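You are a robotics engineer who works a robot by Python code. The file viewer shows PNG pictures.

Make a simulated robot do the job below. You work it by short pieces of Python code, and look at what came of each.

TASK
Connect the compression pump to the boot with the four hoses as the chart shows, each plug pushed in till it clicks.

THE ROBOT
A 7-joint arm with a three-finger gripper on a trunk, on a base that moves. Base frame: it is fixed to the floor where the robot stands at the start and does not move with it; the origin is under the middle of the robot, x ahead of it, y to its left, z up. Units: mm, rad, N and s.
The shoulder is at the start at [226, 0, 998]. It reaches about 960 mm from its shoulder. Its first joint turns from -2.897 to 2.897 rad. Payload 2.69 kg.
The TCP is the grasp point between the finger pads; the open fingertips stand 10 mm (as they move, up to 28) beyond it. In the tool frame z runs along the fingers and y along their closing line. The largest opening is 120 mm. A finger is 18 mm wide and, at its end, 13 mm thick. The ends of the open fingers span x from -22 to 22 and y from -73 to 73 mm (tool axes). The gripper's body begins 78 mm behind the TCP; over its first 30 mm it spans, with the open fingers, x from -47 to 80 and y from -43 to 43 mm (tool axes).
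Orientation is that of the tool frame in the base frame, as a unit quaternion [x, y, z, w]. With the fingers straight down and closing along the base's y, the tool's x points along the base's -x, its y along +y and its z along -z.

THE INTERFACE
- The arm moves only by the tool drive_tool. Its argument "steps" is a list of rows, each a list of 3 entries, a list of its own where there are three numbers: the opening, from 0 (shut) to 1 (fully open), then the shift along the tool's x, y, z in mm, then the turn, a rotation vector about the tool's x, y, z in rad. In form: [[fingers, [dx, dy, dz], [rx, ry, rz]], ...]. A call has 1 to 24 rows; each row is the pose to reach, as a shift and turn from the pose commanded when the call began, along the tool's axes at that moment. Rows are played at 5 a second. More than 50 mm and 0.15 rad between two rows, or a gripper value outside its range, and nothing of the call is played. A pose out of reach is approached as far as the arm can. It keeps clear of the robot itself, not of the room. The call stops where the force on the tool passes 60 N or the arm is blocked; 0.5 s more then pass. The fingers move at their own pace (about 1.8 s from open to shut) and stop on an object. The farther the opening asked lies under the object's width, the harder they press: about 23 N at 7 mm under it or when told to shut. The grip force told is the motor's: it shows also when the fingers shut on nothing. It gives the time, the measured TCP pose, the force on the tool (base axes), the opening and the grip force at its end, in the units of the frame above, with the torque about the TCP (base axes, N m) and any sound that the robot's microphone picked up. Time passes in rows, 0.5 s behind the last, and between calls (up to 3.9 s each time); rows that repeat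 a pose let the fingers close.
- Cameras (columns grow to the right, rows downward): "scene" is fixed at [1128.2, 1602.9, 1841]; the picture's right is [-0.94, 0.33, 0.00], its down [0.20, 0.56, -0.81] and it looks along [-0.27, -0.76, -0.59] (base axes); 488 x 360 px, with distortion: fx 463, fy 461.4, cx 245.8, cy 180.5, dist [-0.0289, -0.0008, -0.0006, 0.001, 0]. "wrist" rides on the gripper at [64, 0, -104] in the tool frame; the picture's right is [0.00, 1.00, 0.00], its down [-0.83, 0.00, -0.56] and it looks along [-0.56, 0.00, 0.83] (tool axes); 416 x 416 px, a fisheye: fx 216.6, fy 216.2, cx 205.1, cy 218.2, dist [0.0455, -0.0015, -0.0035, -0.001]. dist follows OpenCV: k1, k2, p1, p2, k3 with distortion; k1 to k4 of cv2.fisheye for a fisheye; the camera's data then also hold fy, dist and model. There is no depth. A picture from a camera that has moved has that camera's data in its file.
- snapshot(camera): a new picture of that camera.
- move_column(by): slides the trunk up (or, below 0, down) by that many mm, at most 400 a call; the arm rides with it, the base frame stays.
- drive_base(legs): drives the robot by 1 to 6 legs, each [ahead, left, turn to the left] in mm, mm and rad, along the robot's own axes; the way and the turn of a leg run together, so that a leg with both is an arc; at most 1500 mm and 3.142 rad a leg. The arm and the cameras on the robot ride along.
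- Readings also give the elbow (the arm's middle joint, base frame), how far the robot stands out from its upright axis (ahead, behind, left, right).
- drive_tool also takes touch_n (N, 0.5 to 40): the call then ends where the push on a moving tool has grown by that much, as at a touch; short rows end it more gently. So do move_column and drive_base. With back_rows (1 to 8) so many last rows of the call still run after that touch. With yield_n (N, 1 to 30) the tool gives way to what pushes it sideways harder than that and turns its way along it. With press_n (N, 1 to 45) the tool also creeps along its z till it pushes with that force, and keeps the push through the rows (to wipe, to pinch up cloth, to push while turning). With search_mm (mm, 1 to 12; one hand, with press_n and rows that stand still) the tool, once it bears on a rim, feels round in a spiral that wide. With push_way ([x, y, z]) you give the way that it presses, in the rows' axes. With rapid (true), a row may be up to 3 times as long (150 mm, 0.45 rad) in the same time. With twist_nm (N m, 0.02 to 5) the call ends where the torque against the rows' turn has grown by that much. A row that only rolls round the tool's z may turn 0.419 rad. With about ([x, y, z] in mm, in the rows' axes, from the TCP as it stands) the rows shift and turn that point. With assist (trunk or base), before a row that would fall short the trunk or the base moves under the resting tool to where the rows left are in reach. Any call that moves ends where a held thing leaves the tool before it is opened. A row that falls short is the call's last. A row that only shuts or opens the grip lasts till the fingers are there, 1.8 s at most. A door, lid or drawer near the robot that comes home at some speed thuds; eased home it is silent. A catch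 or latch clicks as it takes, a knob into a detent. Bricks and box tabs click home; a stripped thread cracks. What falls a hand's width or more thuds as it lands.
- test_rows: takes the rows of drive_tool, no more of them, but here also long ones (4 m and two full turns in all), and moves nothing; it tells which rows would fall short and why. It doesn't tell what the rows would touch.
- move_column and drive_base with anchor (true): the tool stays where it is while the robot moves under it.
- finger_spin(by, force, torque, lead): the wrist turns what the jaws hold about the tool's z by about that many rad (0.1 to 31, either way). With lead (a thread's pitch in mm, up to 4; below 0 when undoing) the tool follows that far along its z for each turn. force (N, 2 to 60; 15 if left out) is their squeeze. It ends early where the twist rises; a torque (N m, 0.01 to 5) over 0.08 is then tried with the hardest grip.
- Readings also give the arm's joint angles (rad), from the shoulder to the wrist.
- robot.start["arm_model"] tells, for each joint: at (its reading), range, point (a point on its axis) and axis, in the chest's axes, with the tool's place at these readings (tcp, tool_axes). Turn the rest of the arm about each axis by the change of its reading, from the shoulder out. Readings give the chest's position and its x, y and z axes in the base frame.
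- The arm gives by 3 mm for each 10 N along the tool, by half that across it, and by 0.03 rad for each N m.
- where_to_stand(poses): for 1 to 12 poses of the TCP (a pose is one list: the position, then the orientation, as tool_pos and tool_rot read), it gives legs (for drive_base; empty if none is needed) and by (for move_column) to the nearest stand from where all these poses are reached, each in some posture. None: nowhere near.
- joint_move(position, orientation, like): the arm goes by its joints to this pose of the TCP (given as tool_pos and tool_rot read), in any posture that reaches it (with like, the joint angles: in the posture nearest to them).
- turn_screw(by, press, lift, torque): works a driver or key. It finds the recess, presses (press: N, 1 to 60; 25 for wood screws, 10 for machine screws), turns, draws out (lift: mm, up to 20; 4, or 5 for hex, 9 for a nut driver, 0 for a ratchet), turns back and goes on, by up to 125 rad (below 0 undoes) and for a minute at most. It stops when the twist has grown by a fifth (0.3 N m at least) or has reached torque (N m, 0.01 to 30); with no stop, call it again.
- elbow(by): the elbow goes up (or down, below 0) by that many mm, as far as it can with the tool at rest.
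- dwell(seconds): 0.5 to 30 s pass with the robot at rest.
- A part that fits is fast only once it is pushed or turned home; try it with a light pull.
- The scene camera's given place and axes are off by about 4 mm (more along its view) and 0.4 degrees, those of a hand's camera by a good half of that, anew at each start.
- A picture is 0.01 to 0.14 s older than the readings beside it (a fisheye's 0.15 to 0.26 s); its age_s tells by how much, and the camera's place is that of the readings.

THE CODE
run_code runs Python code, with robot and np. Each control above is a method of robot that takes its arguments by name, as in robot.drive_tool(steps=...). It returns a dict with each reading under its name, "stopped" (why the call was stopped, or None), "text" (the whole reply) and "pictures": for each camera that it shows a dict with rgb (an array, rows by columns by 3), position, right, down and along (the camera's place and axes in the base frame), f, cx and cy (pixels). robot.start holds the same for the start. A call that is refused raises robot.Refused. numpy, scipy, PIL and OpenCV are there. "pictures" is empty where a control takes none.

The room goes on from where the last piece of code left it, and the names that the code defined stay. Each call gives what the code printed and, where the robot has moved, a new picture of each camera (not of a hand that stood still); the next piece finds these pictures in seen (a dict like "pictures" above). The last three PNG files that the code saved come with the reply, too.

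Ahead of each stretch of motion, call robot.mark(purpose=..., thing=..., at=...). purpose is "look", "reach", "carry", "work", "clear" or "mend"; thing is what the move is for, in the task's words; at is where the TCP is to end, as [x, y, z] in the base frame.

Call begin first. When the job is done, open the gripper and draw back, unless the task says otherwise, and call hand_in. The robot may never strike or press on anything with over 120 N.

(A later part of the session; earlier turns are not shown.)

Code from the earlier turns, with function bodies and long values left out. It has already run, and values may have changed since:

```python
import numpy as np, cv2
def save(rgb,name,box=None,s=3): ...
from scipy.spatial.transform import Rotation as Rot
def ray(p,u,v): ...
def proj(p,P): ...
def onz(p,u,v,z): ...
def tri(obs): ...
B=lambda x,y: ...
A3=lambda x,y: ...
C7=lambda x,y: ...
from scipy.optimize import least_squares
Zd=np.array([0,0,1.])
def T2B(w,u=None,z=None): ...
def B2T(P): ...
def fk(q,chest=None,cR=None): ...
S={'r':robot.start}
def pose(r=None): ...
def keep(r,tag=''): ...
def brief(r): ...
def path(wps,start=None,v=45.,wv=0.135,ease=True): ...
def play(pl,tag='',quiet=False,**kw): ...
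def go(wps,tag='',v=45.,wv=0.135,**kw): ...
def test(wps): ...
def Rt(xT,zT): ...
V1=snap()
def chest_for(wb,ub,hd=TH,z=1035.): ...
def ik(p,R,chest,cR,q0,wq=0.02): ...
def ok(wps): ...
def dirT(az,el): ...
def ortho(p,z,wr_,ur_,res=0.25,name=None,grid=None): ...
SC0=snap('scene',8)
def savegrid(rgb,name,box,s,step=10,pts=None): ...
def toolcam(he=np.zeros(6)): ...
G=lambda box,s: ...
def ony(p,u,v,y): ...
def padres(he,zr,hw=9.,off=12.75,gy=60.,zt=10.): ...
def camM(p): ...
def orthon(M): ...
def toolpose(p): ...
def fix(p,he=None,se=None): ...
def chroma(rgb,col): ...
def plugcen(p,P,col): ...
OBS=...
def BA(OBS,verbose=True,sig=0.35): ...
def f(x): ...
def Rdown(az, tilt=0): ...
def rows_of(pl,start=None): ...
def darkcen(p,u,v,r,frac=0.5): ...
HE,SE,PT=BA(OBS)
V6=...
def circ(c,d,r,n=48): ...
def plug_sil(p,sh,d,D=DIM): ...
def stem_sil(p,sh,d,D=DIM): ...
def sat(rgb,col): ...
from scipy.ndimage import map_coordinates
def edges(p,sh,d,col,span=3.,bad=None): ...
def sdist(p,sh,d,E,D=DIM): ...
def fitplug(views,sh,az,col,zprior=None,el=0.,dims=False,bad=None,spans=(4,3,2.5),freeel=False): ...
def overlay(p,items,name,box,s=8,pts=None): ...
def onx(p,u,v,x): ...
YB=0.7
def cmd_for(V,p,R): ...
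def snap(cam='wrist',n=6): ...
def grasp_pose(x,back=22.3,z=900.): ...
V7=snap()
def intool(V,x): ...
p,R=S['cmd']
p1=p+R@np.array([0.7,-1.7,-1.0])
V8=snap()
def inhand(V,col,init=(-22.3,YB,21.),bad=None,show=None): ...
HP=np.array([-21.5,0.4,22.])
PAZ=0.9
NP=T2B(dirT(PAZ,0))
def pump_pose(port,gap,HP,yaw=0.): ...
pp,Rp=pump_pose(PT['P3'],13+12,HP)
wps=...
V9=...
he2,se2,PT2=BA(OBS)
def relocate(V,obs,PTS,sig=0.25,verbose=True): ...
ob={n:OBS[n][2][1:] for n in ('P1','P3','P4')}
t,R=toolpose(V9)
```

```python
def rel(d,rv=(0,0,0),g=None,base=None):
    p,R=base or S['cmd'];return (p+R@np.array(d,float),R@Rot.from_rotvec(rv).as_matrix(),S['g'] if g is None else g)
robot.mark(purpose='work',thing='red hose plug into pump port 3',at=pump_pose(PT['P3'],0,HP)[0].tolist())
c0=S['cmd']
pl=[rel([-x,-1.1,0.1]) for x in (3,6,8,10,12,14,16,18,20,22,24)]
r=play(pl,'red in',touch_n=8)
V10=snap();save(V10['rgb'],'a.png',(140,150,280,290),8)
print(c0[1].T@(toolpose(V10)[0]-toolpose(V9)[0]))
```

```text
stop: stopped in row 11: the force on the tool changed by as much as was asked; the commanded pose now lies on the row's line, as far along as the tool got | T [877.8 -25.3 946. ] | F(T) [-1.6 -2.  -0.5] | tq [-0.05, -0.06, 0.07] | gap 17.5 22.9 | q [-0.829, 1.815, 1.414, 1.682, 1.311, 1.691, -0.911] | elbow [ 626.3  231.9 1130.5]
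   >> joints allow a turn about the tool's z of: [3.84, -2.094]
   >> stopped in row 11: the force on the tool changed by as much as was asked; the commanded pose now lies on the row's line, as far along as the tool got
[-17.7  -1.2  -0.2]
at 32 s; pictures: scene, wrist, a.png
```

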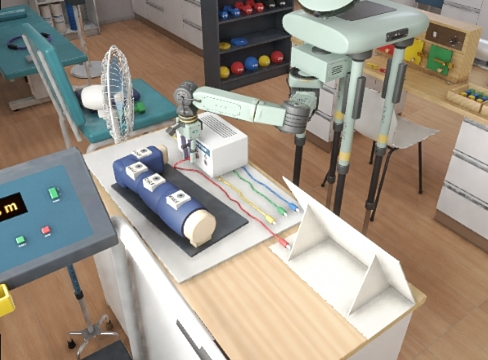

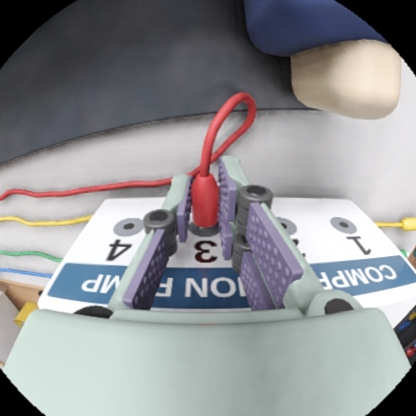

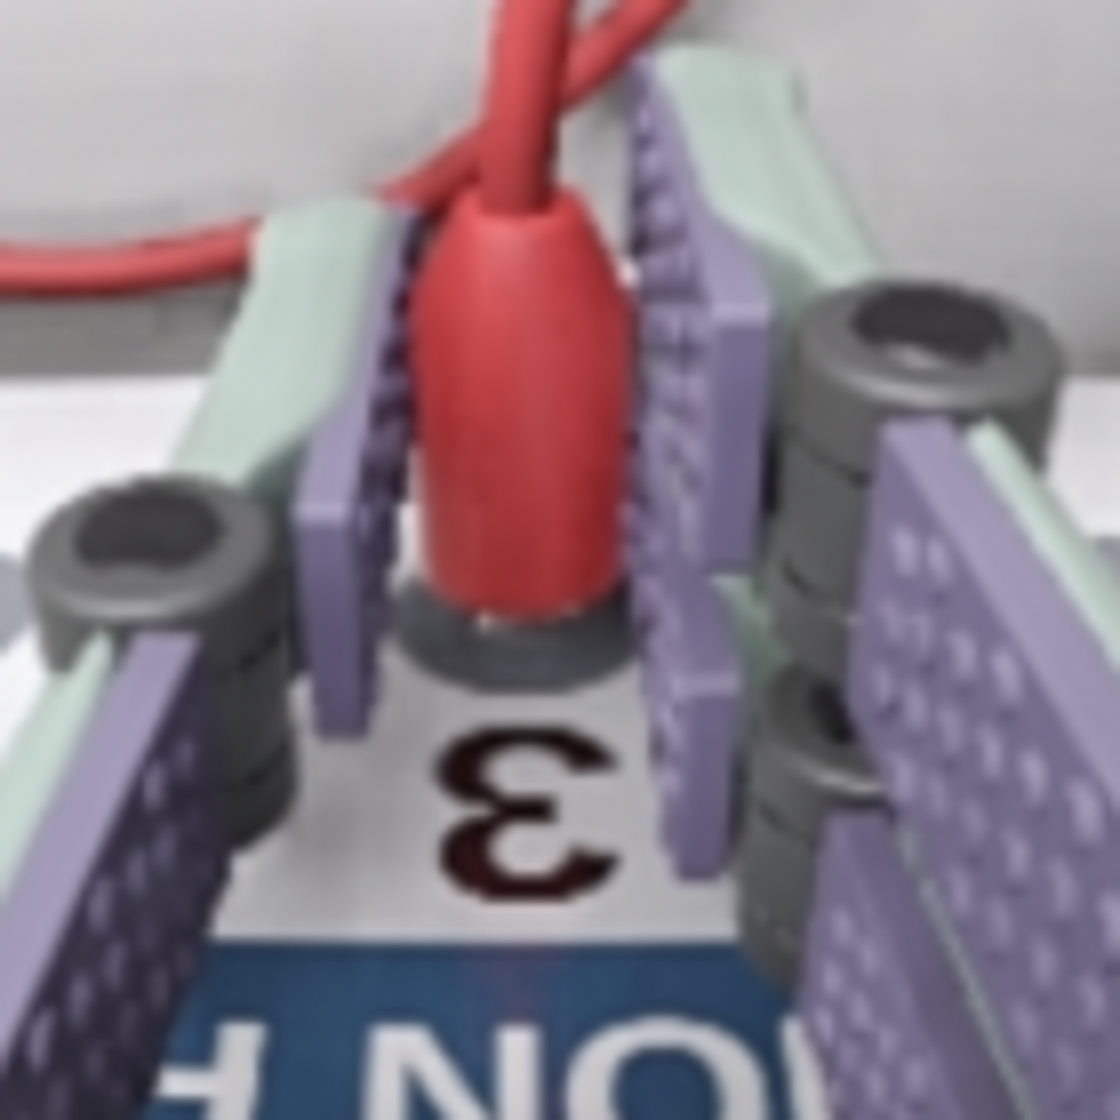

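```python
pl=[rel([-x,0,0]) for x in (2,4,5.5,7,8.5,9.5)]
r=play(pl,'red home',touch_n=25)
V11=snap();save(V11['rgb'],'a.png',(140,150,280,290),8)
print(c0[1].T@(toolpose(V11)[0]-toolpose(V9)[0]))
H=inhand(V11,'red',init=(-21.5,.4,22))
```

```text
stop: None | T [872.7 -26.4 947.8] | F(T) [10.7 -2.1 -0.9] | tq [-0.04, -0.19, 0.11] | gap 17.5 22.9 | q [-0.841, 1.817, 1.408, 1.707, 1.309, 1.688, -0.923] | elbow [ 622.7  235.  1126.4]
   >> joints allow a turn about the tool's z of: [3.84, -2.094]
   >> heard: snap
[-23.4  -0.5   0.5]
in hand [-21.96, 0.6, 22.56] yaw,pitch deg [0.2, 0.5] 149 0.17
at 33 s; pictures: scene, wrist, a.png
```

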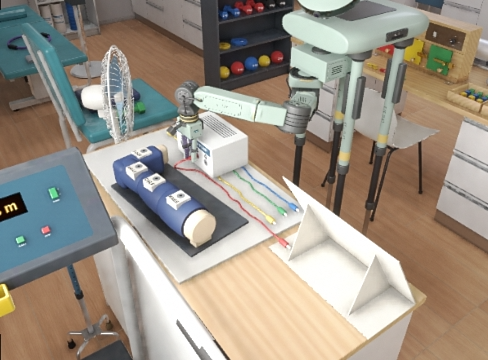

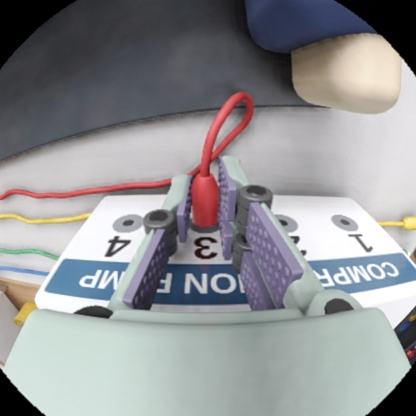

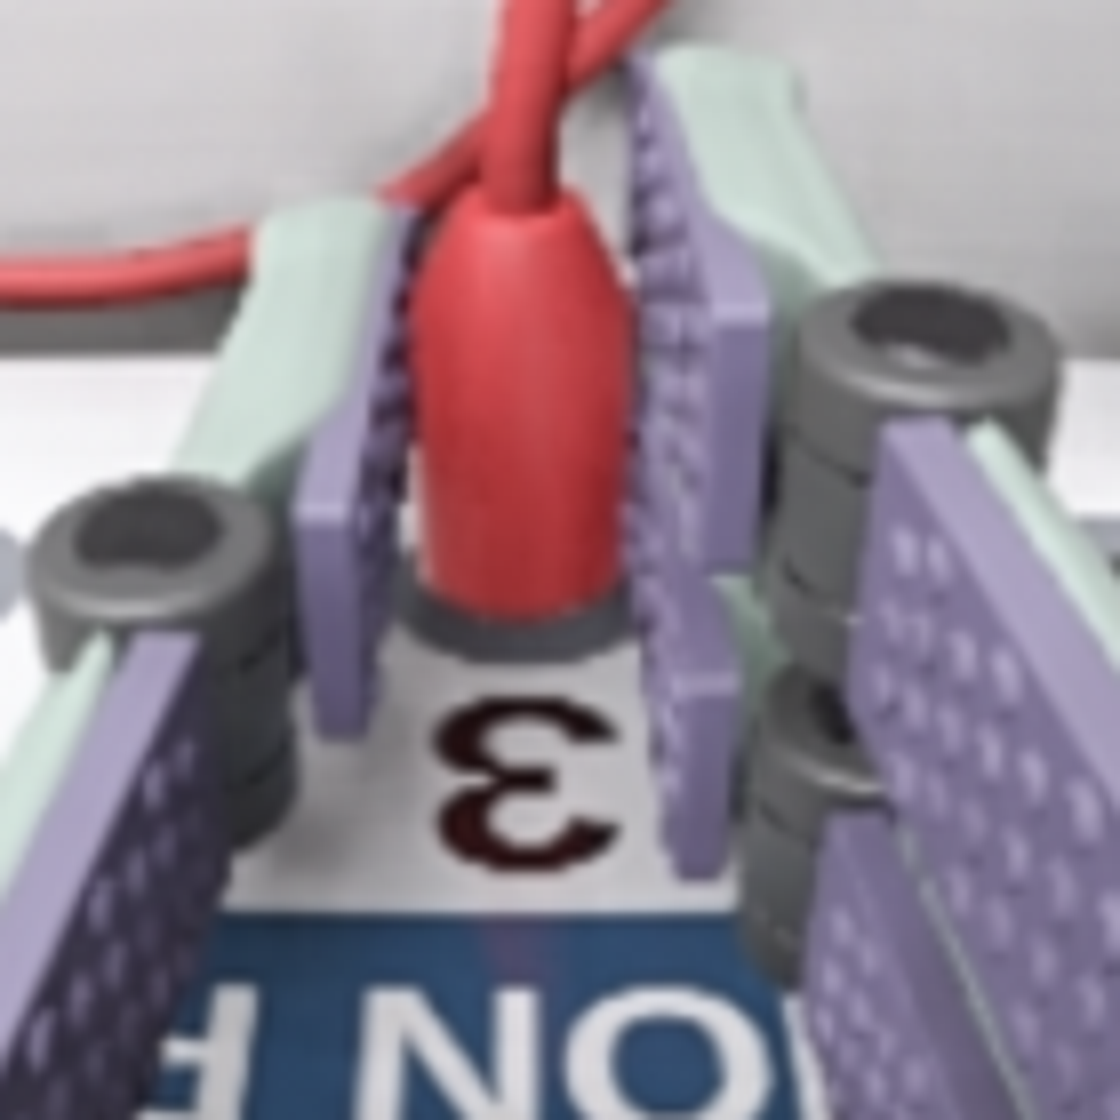

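```python
r=play([rel([3,0,0]),rel([6,0,0]),rel([6,0,0]),rel([6,0,0])],'pull')
V12=snap()
print(c0[1].T@(toolpose(V12)[0]-toolpose(V9)[0]))
def ringv(V):
    g=V['rgb'].mean(2)[222:252,203:208].mean(1);return np.round(g).astype(int).tolist()
print(ringv(V11));print(ringv(V12))
```

```text
stop: None | T [873.2 -26.5 947.6] | F(T) [-6.1 -3.8 -3.2] | tq [-0.08, -0.08, 0.09] | gap 17.5 22.8 | q [-0.833, 1.817, 1.414, 1.693, 1.304, 1.695, -0.913] | elbow [ 624.9  231.4 1130. ]
   >> mean force: [-4.0, -4.83, -3.09]
   >> joints allow a turn about the tool's z of: [3.84, -2.094]
[-22.2  -0.7   0. ]
[87, 87, 87, 84, 79, 71, 70, 71, 72, 71, 84, 136, 164, 173, 152, 67, 24, 69, 130, 178, 180, 181, 179, 131, 54, 18, 52, 129, 184, 190]
[82, 81, 80, 77, 72, 66, 69, 70, 71, 97, 152, 164, 162, 120, 46, 32, 91, 143, 169, 171, 175, 171, 105, 38, 17, 60, 141, 175, 178, 177]
at 34 s; pictures: scene, wrist
```

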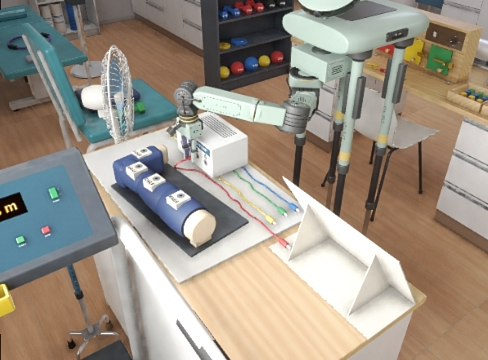

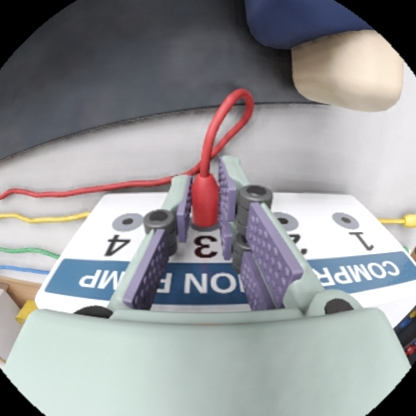

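```python
robot.mark(purpose='clear',thing='red hose plug in port 3',at=(S['cmd'][0]+T2B(12,0,60)).tolist())
g=32/120
r=play([rel([-1.5,0,0],g=g),rel([-1.5,0,0],g=g)],'release',quiet=True)
p,R=S['cmd']
wps=[(p+T2B(5,0,35),R,g),(p+T2B(20,-50,70),Rdown(5),g),(T2B(895,-215,1015),Rdown(50),g),(T2B(835,-290,975),Rdown(85),g),(T2B(820,-296,940),Rdown(90),g),(T2B(820,-296,940),Rdown(90),g)]
if ok(wps):
    robot.mark(purpose='reach',thing='yellow hose, plug for the pump',at=T2B(820,-296,901).tolist())
    r=go(wps,'yel above')
    V13=snap();save(V13['rgb'],'a.png',None,3)
    x,ne,rms=fitplug([fix(V13)],T2B(820,-318.5,879),-90,'yel',zprior=879.1);print(x,ne,rms,intool(V13,x))
    save(snap('scene')['rgb'],'c.png',(120,90,320,270),6)
```

```text
test: every row is in reach
stop: None | T [ 819.2 -295.2  944. ] | F(T) [ 0.5  0.2 -0.1] | tq [-0.02, 0.03, -0.02] | gap 31.5 0.0 | q [-0.244, 1.976, 1.609, 1.567, 1.161, 1.541, -2.873] | elbow [ 696.9   46.  1175.6]
   >> joints allow a turn about the tool's z of: [5.934, -0.175]
[ 821.4 -317.4  879.1  -88.9    0.     9.    25.     9.5] [123] 0.12737447216119746 (array([-20.7,   4.4,  63.4]), array([-1.,  0., -0.]))
at 39 s; pictures: scene, wrist, a.png, c.png
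```

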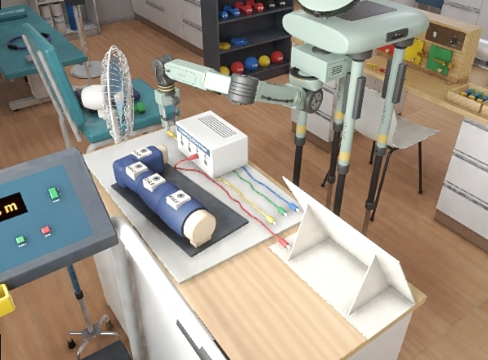

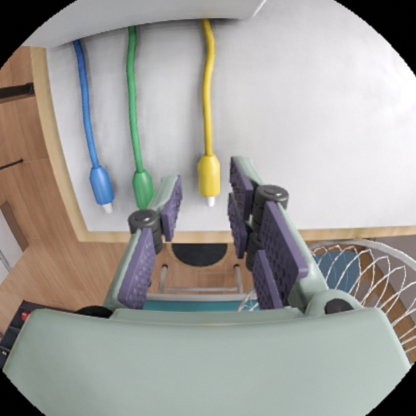

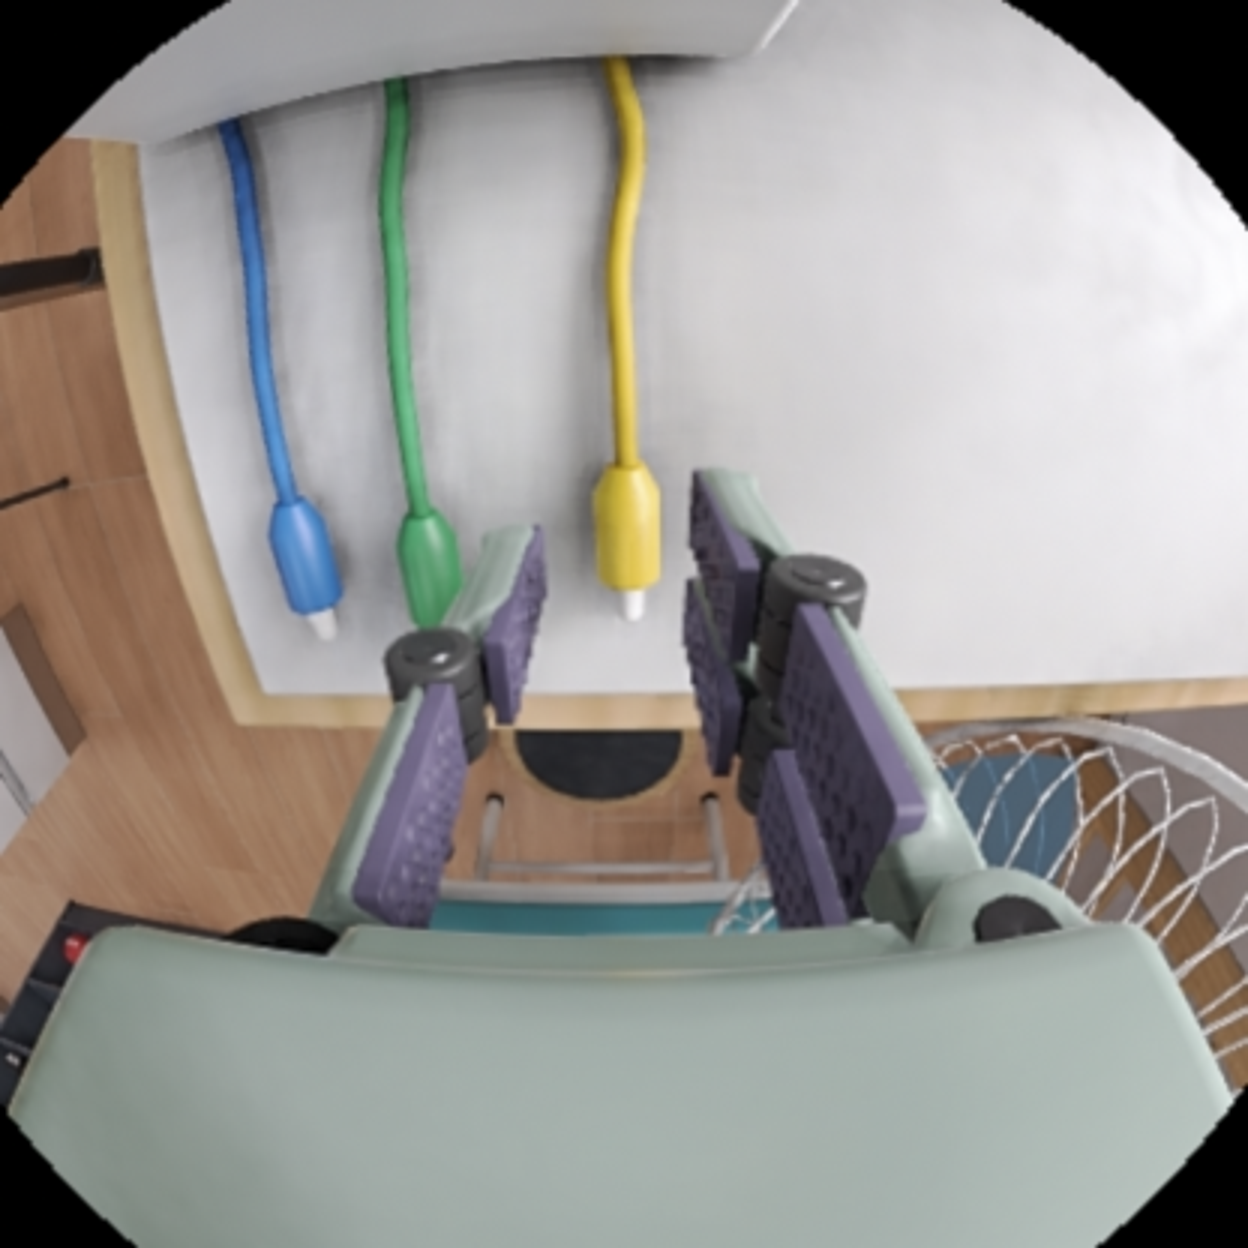

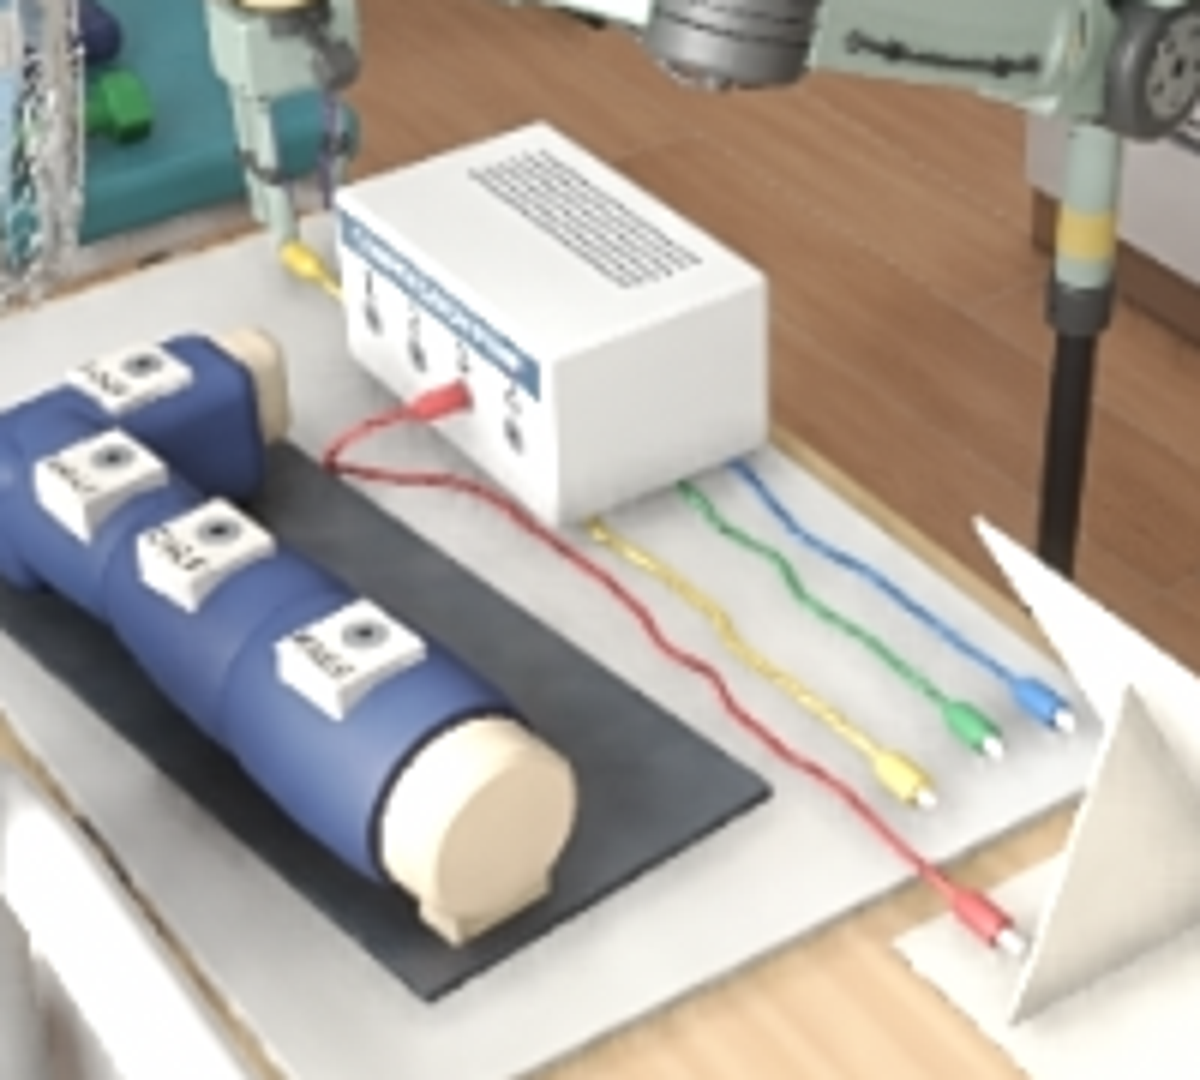

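```python
WANT=np.array([-22.0,0.5,22.6])
def grab(V,x,op=27,zt=None):
    """descend from the hover of picture V onto the plug x=(w,u,z,az,el) and close"""
    R=Rdown(x[3]+180);p=T2B(x[:3])-R@WANT
    pg,Rg=cmd_for(V,p,R)
    r=go([(pg+Zd*20,Rg,op/120),(pg,Rg,op/120)],'down',v=15,touch_n=5,quiet=True)
    if r['stopped']:
        brief(r);return r
    r=play([(pg,Rg,0),(pg,Rg,0)],'close')
    return r
r=grab(V13,x)
V14=snap();H=inhand(V14,'yel',init=(-22,.5,22.3),show='b.png')
print(fitplug([fix(V14)],T2B(820,-318.5,879),-90,'yel',zprior=879.1))
```

```text
stop: None | T [ 822.1 -293.1  901.9] | F(T) [-0.7 -0.7  0.6] | tq [0.02, -0.05, 0.01] | gap 17.9 22.8 | q [-0.25, 1.932, 1.663, 1.602, 1.211, 1.471, -2.906] | elbow [ 699.3   47.5 1162.5]
   >> mean force: [-0.09, -0.2, 0.1]
   >> joints allow a turn about the tool's z of: [5.934, -0.175]
in hand [-22.97, 0.26, 23.43] yaw,pitch deg [-1.6, 2.4] 147 0.16
(array([ 823. , -317.6,  879.1,  -90.8,   -0. ,    9. ,   25. ,    9.5]), [147], 0.17987483713500815)
at 42 s; pictures: scene, wrist, b.png
```

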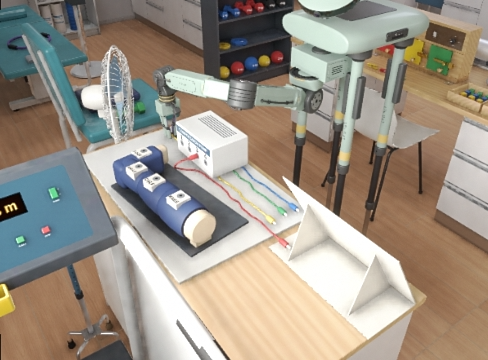

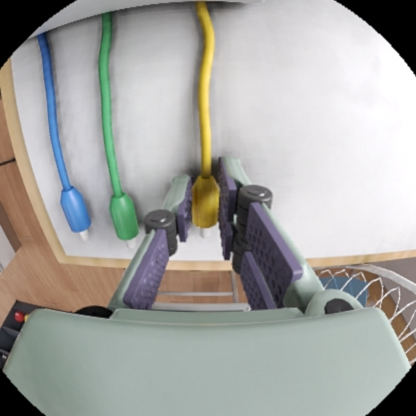

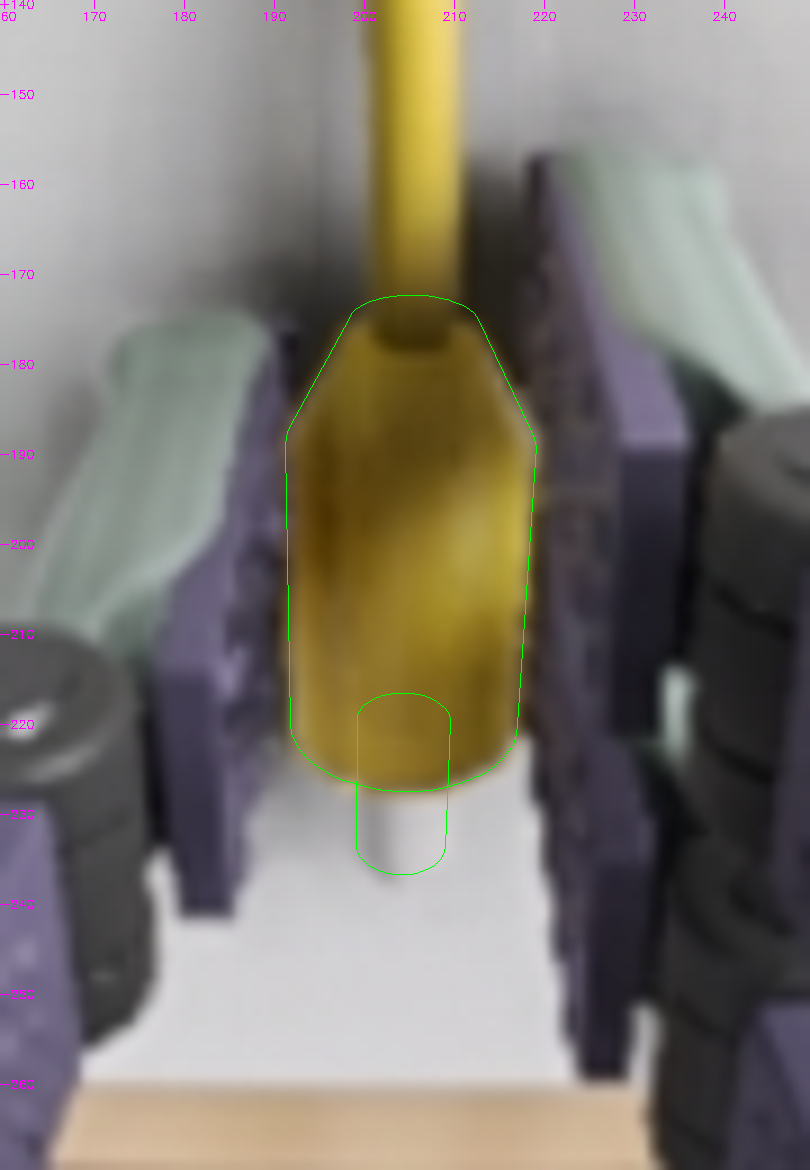

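```python
HP=np.array([-22.6,0.3,22.8])
robot.mark(purpose='carry',thing='yellow hose plug to pump port 1',at=pump_pose(PT['P1'],0,HP)[0].tolist())
wps=[(T2B(840,-293,915),Rdown(91),0),(T2B(930,-272,918),Rdown(91),0)]
if ok(wps):
    r=go(wps,'yel out',v=20,touch_n=4)
    V15=snap();save(V15['rgb'],'a.png',None,3)
    save(snap('scene')['rgb'],'c.png',(120,90,320,270),6)
```

```text
test: every row is in reach
stop: stopped in row 4: the force on the tool changed by as much as was asked; the commanded pose now lies on the row's line, as far along as the tool got | T [ 855.  -287.3  916.6] | F(T) [-1.4  3.2 -0.9] | tq [0.05, 0.02, 0.01] | gap 17.9 23.3 | q [-0.227, 1.93, 1.667, 1.48, 1.201, 1.518, -2.808] | elbow [ 700.3   38.3 1160.3]
   >> joints allow a turn about the tool's z of: [5.76, -0.175]
   >> stopped in row 4: the force on the tool changed by as much as was asked; the commanded pose now lies on the row's line, as far along as the tool got
at 44 s; pictures: scene, wrist, a.png, c.png
```

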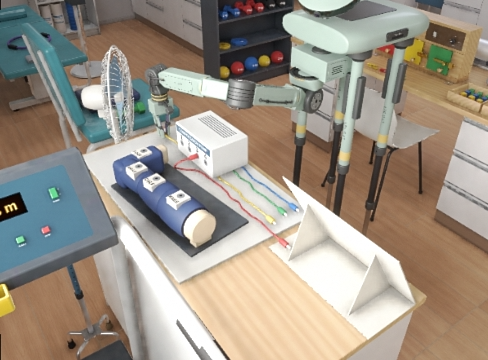

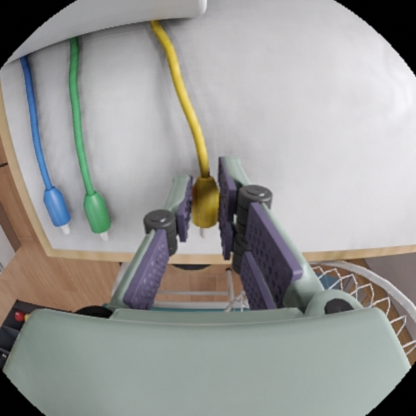

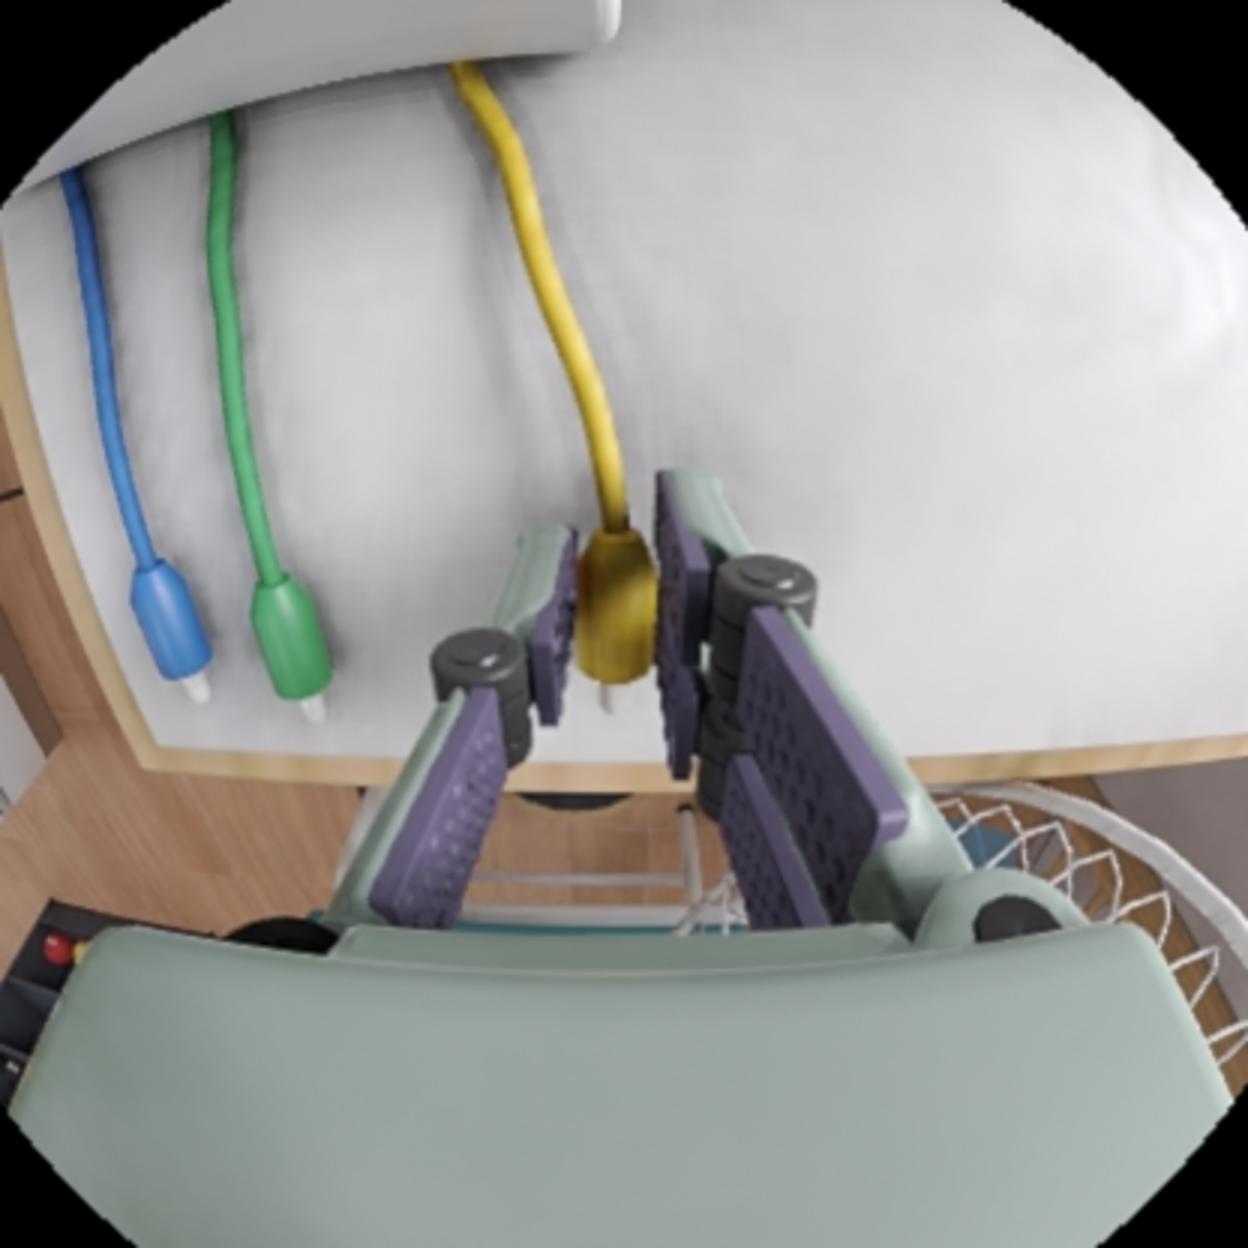

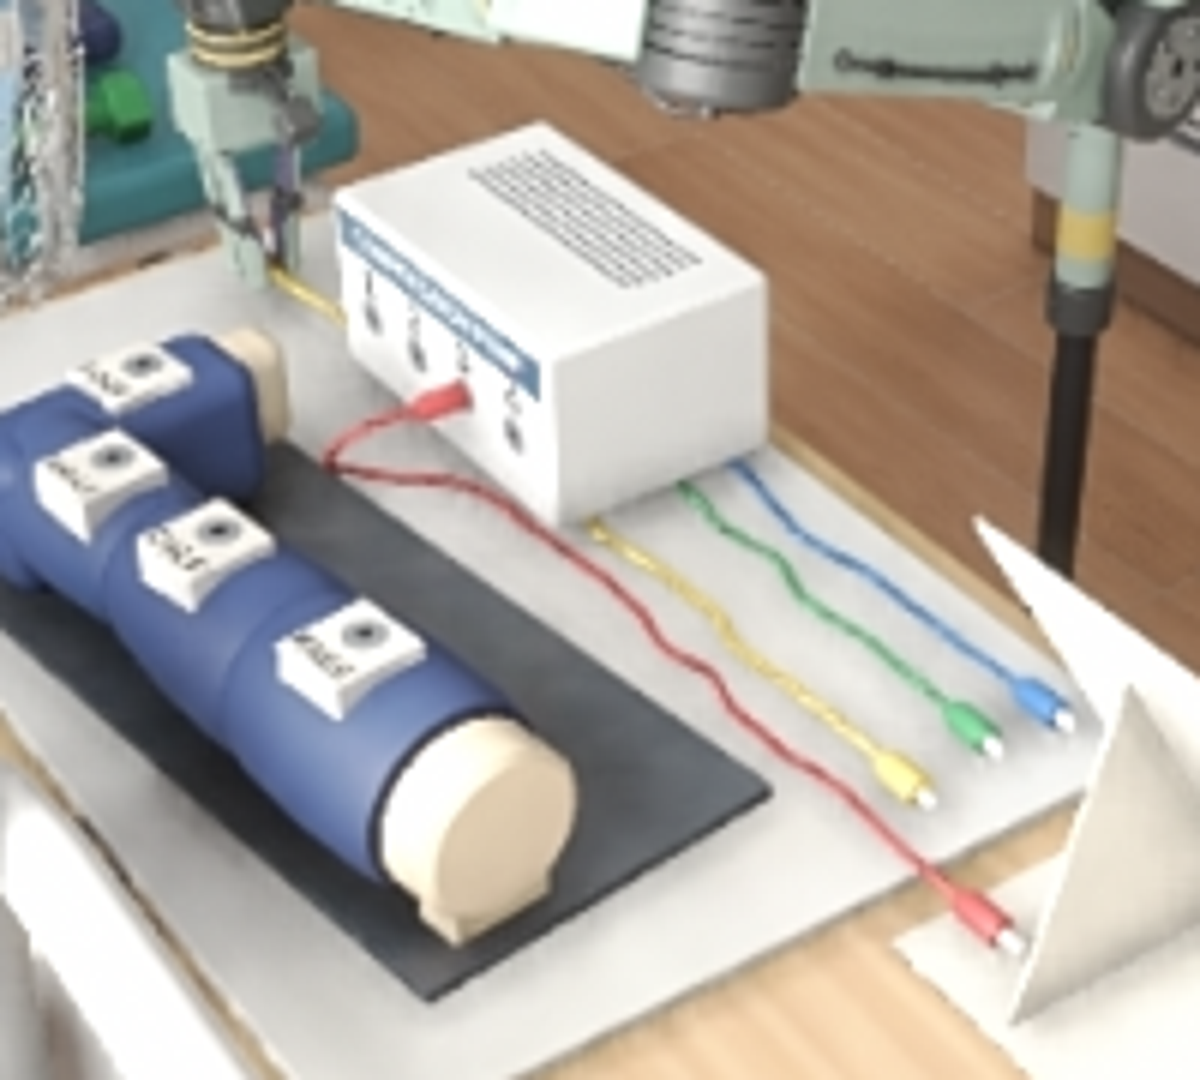

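```python
SC1=snap('scene',16)
def shift(a,b,box):
    A=a['rgb'].mean(2).astype(np.float32);Bq=b['rgb'].mean(2).astype(np.float32)
    mk=np.zeros(A.shape,np.uint8);mk[box[1]:box[3],box[0]:box[2]]=1
    ys,xs=np.nonzero(mk);v0=A[ys,xs]
    def f(x): return x[2]*map_coordinates(Bq,[ys+x[1],xs+x[0]],order=3)+x[3]-v0
    return np.round(least_squares(f,[0,0,1,0],loss='soft_l1',f_scale=3,diff_step=None,x_scale=[1,1,.1,10]).x,3).tolist()
for n,b in [('slots',(195,112,240,140)),('right edge',(235,128,254,165)),('banner',(185,132,212,150)),('port4',(200,155,212,168)),('boot',(160,185,220,245)),('stand',(330,230,410,300))]:
    print(n,shift(SC0,SC1,b))
# hose height next to the pump, from two views
def hosew(V,z,col,us,w0):
    im=ortho(fix(V),z,(w0-20,w0+20),(us[0],us[-1]+1),0.25).astype(float);c=np.clip(chroma(im,col)-15,0,None)
    o=[]
    for u in us:
        k=c[:,max(int((u-us[0])/.25)-3,0):int((u-us[0])/.25)+4].mean(1);k=np.clip(k-0.4*k.max(),0,None)
        o.append(w0-20+.25*(k*np.arange(len(k))).sum()/max(k.sum(),1e-6))
    return np.array(o)
us=np.arange(-280,-183,8)
for col,w0 in (('blu',718),('grn',760)):
    print(col,us)
    for V in (V1,V6,V13,V15): print(hosew(V,873,col,us,w0),B2T(V['position']))
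savegrid(V15['rgb'],'a.png',(10,0,220,70),7)
savegrid(V9['rgb'],'b.png',(60,195,150,290),10)
savegrid(SC1['rgb'],'c.png',(170,140,255,185),16)
```

```text
slots [0.003, 0.009, 1.058, -6.636]
right edge [0.0, -0.0, 0.994, 2.223]
banner [-0.0, 0.001, 1.018, -1.691]
port4 [-0.001, -0.007, 0.965, 9.491]
boot [0.002, -0.003, 0.995, 0.667]
stand [0.0, 0.002, 0.999, 0.245]
blu [-280 -272 -264 -256 -248 -240 -232 -224 -216 -208 -200 -192 -184]
[723.5 723.1 722.5 721.7 721.4 721.1 721.1 721.1 720.  719.4 719.1 717.9
 716.5] [ 477.5 -294.8 1255.3]
[715.5 715.4 715.6 715.7 716.2 717.1 718.  718.7 718.7 718.3 718.1 717.2
 715.3] [ 854.4 -236.  1049.5]
[719.1 719.1 719.  719.  719.5 720.1 720.9 721.6 721.3 721.2 721.  719.9
 717.7] [ 818.1 -233.  1046.7]
[717.8 718.  718.1 718.3 719.1 719.9 721.1 721.7 721.7 721.3 721.4 720.3
 718.1] [ 854.7 -225.2 1021.2]
grn [-280 -272 -264 -256 -248 -240 -232 -224 -216 -208 -200 -192 -184]
[764.1 763.5 763.2 762.1 761.8 762.  761.8 761.4 760.5 760.7 762.  763.1
 763.4] [ 477.5 -294.8 1255.3]
[757.8 758.  757.9 758.2 758.6 759.4 760.  760.1 760.1 760.8 762.2 763.1
 763. ] [ 854.4 -236.  1049.5]
[760.7 760.7 760.7 760.8 761.  761.6 762.3 762.3 762.2 762.8 764.  765.2
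 765.1] [ 818.1 -233.  1046.7]
[760.4 760.6 760.6 760.8 761.5 762.3 762.9 763.1 763.  763.7 765.2 766.3
 765.8] [ 854.7 -225.2 1021.2]
at 44 s; pictures: a.png, b.png, c.png
```

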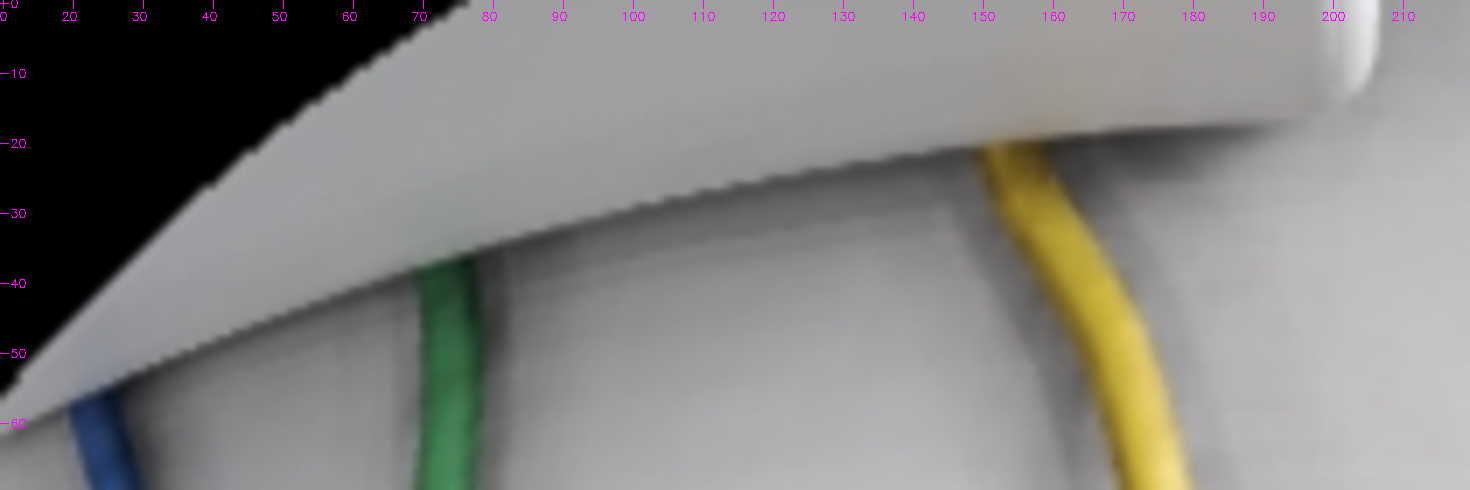

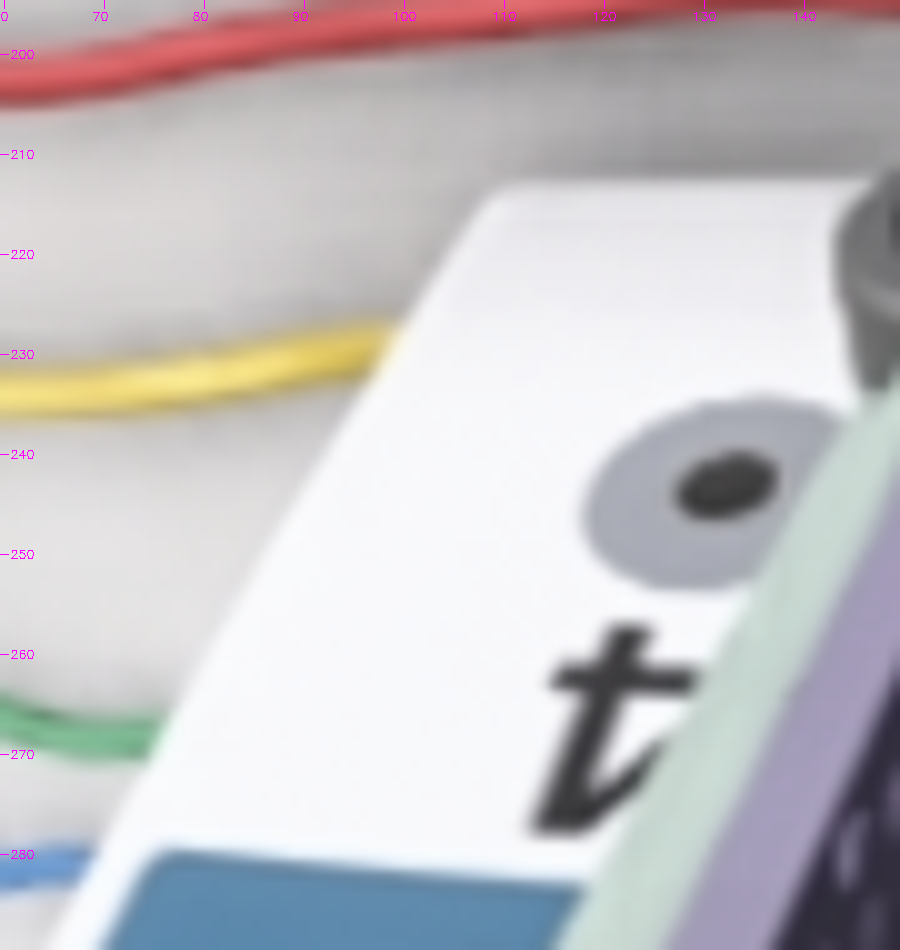

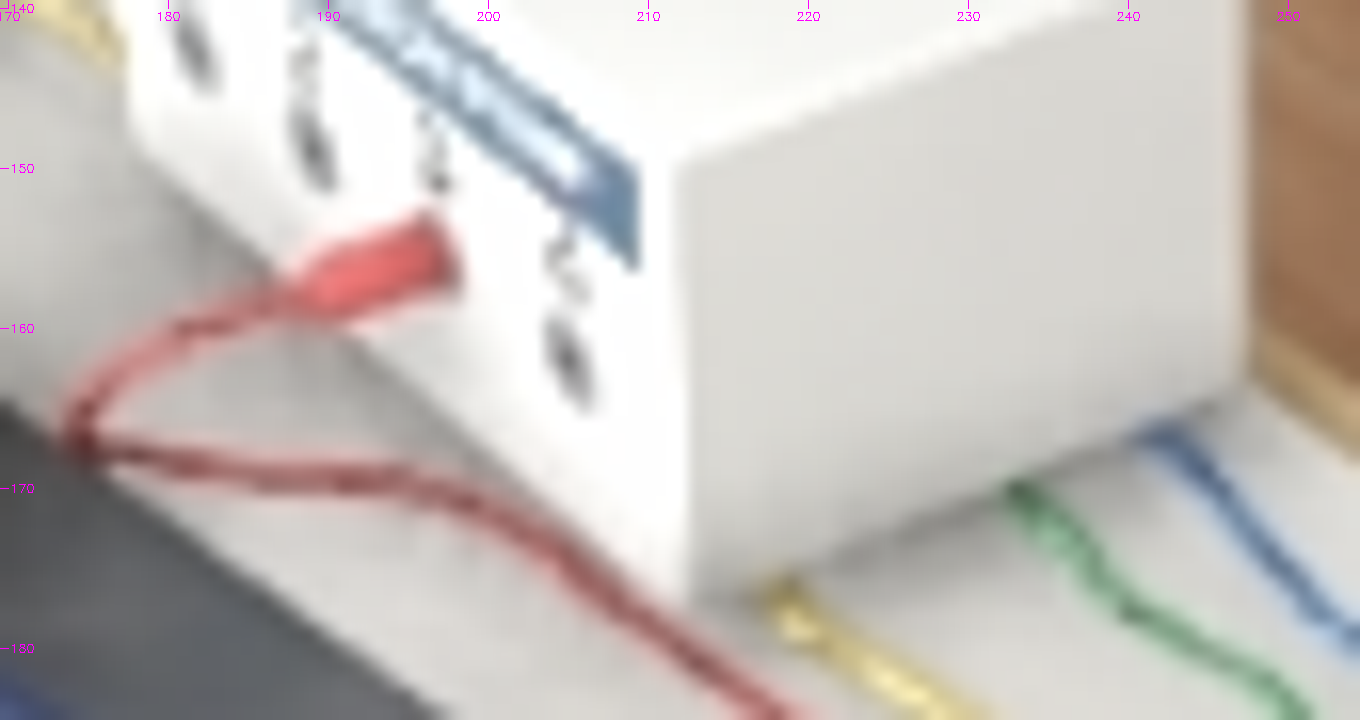

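```python
E=np.array([821,-178,873.])
def tcp_for_rear(rear,az,tilt=0):
    R=Rdown(az,tilt);return (T2B(rear)-R@(HP+np.array([34.5,0,0])),R,0)
def arcpt(phi,z,L):
    h=np.sqrt(L*L-(z-E[2])**2);f=np.radians(phi);return np.array([E[0]+h*np.sin(f),E[1]-h*np.cos(f),z])
wps=[tcp_for_rear(arcpt(32,902,101),98),tcp_for_rear(arcpt(47,907,100),106),tcp_for_rear(arcpt(60,908,100),112)]
p,R,_=wps[-1]
wps.append((p+T2B(45,3,0),R,0))
print([B2T(w[0]) for w in wps])
if ok(wps):
    robot.mark(purpose='work',thing='yellow hose, out from under the pump',at=wps[-1][0].tolist())
    r=go(wps,'yel peel',v=6,touch_n=8)
    V16=snap();save(V16['rgb'],'a.png',None,3)
    SC2=snap('scene',8);save(SC2['rgb'],'c.png',(120,90,320,270),6)
    print(shift(SC0,SC2,(195,112,240,140)))
```

```text
[array([ 873.6, -271.9,  924.8]), array([ 892.8, -253.7,  929.8]), array([ 906.3, -236. ,  930.8]), array([ 951.3, -233. ,  930.8])]
test: every row is in reach
stop: None | T [ 952.9 -233.1  932.3] | F(T) [-3.4  2.5 -1.2] | tq [0.01, 0.04, 0.07] | gap 17.9 23.2 | q [-0.202, 1.918, 1.735, 1.143, 1.189, 1.573, -2.868] | elbow [ 710.2   28.9 1152.9]
   >> joints allow a turn about the tool's z of: [5.76, -0.175]
[-0.0, 0.008, 1.041, -4.91]
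at 50 s; pictures: scene, wrist, a.png, c.png
```

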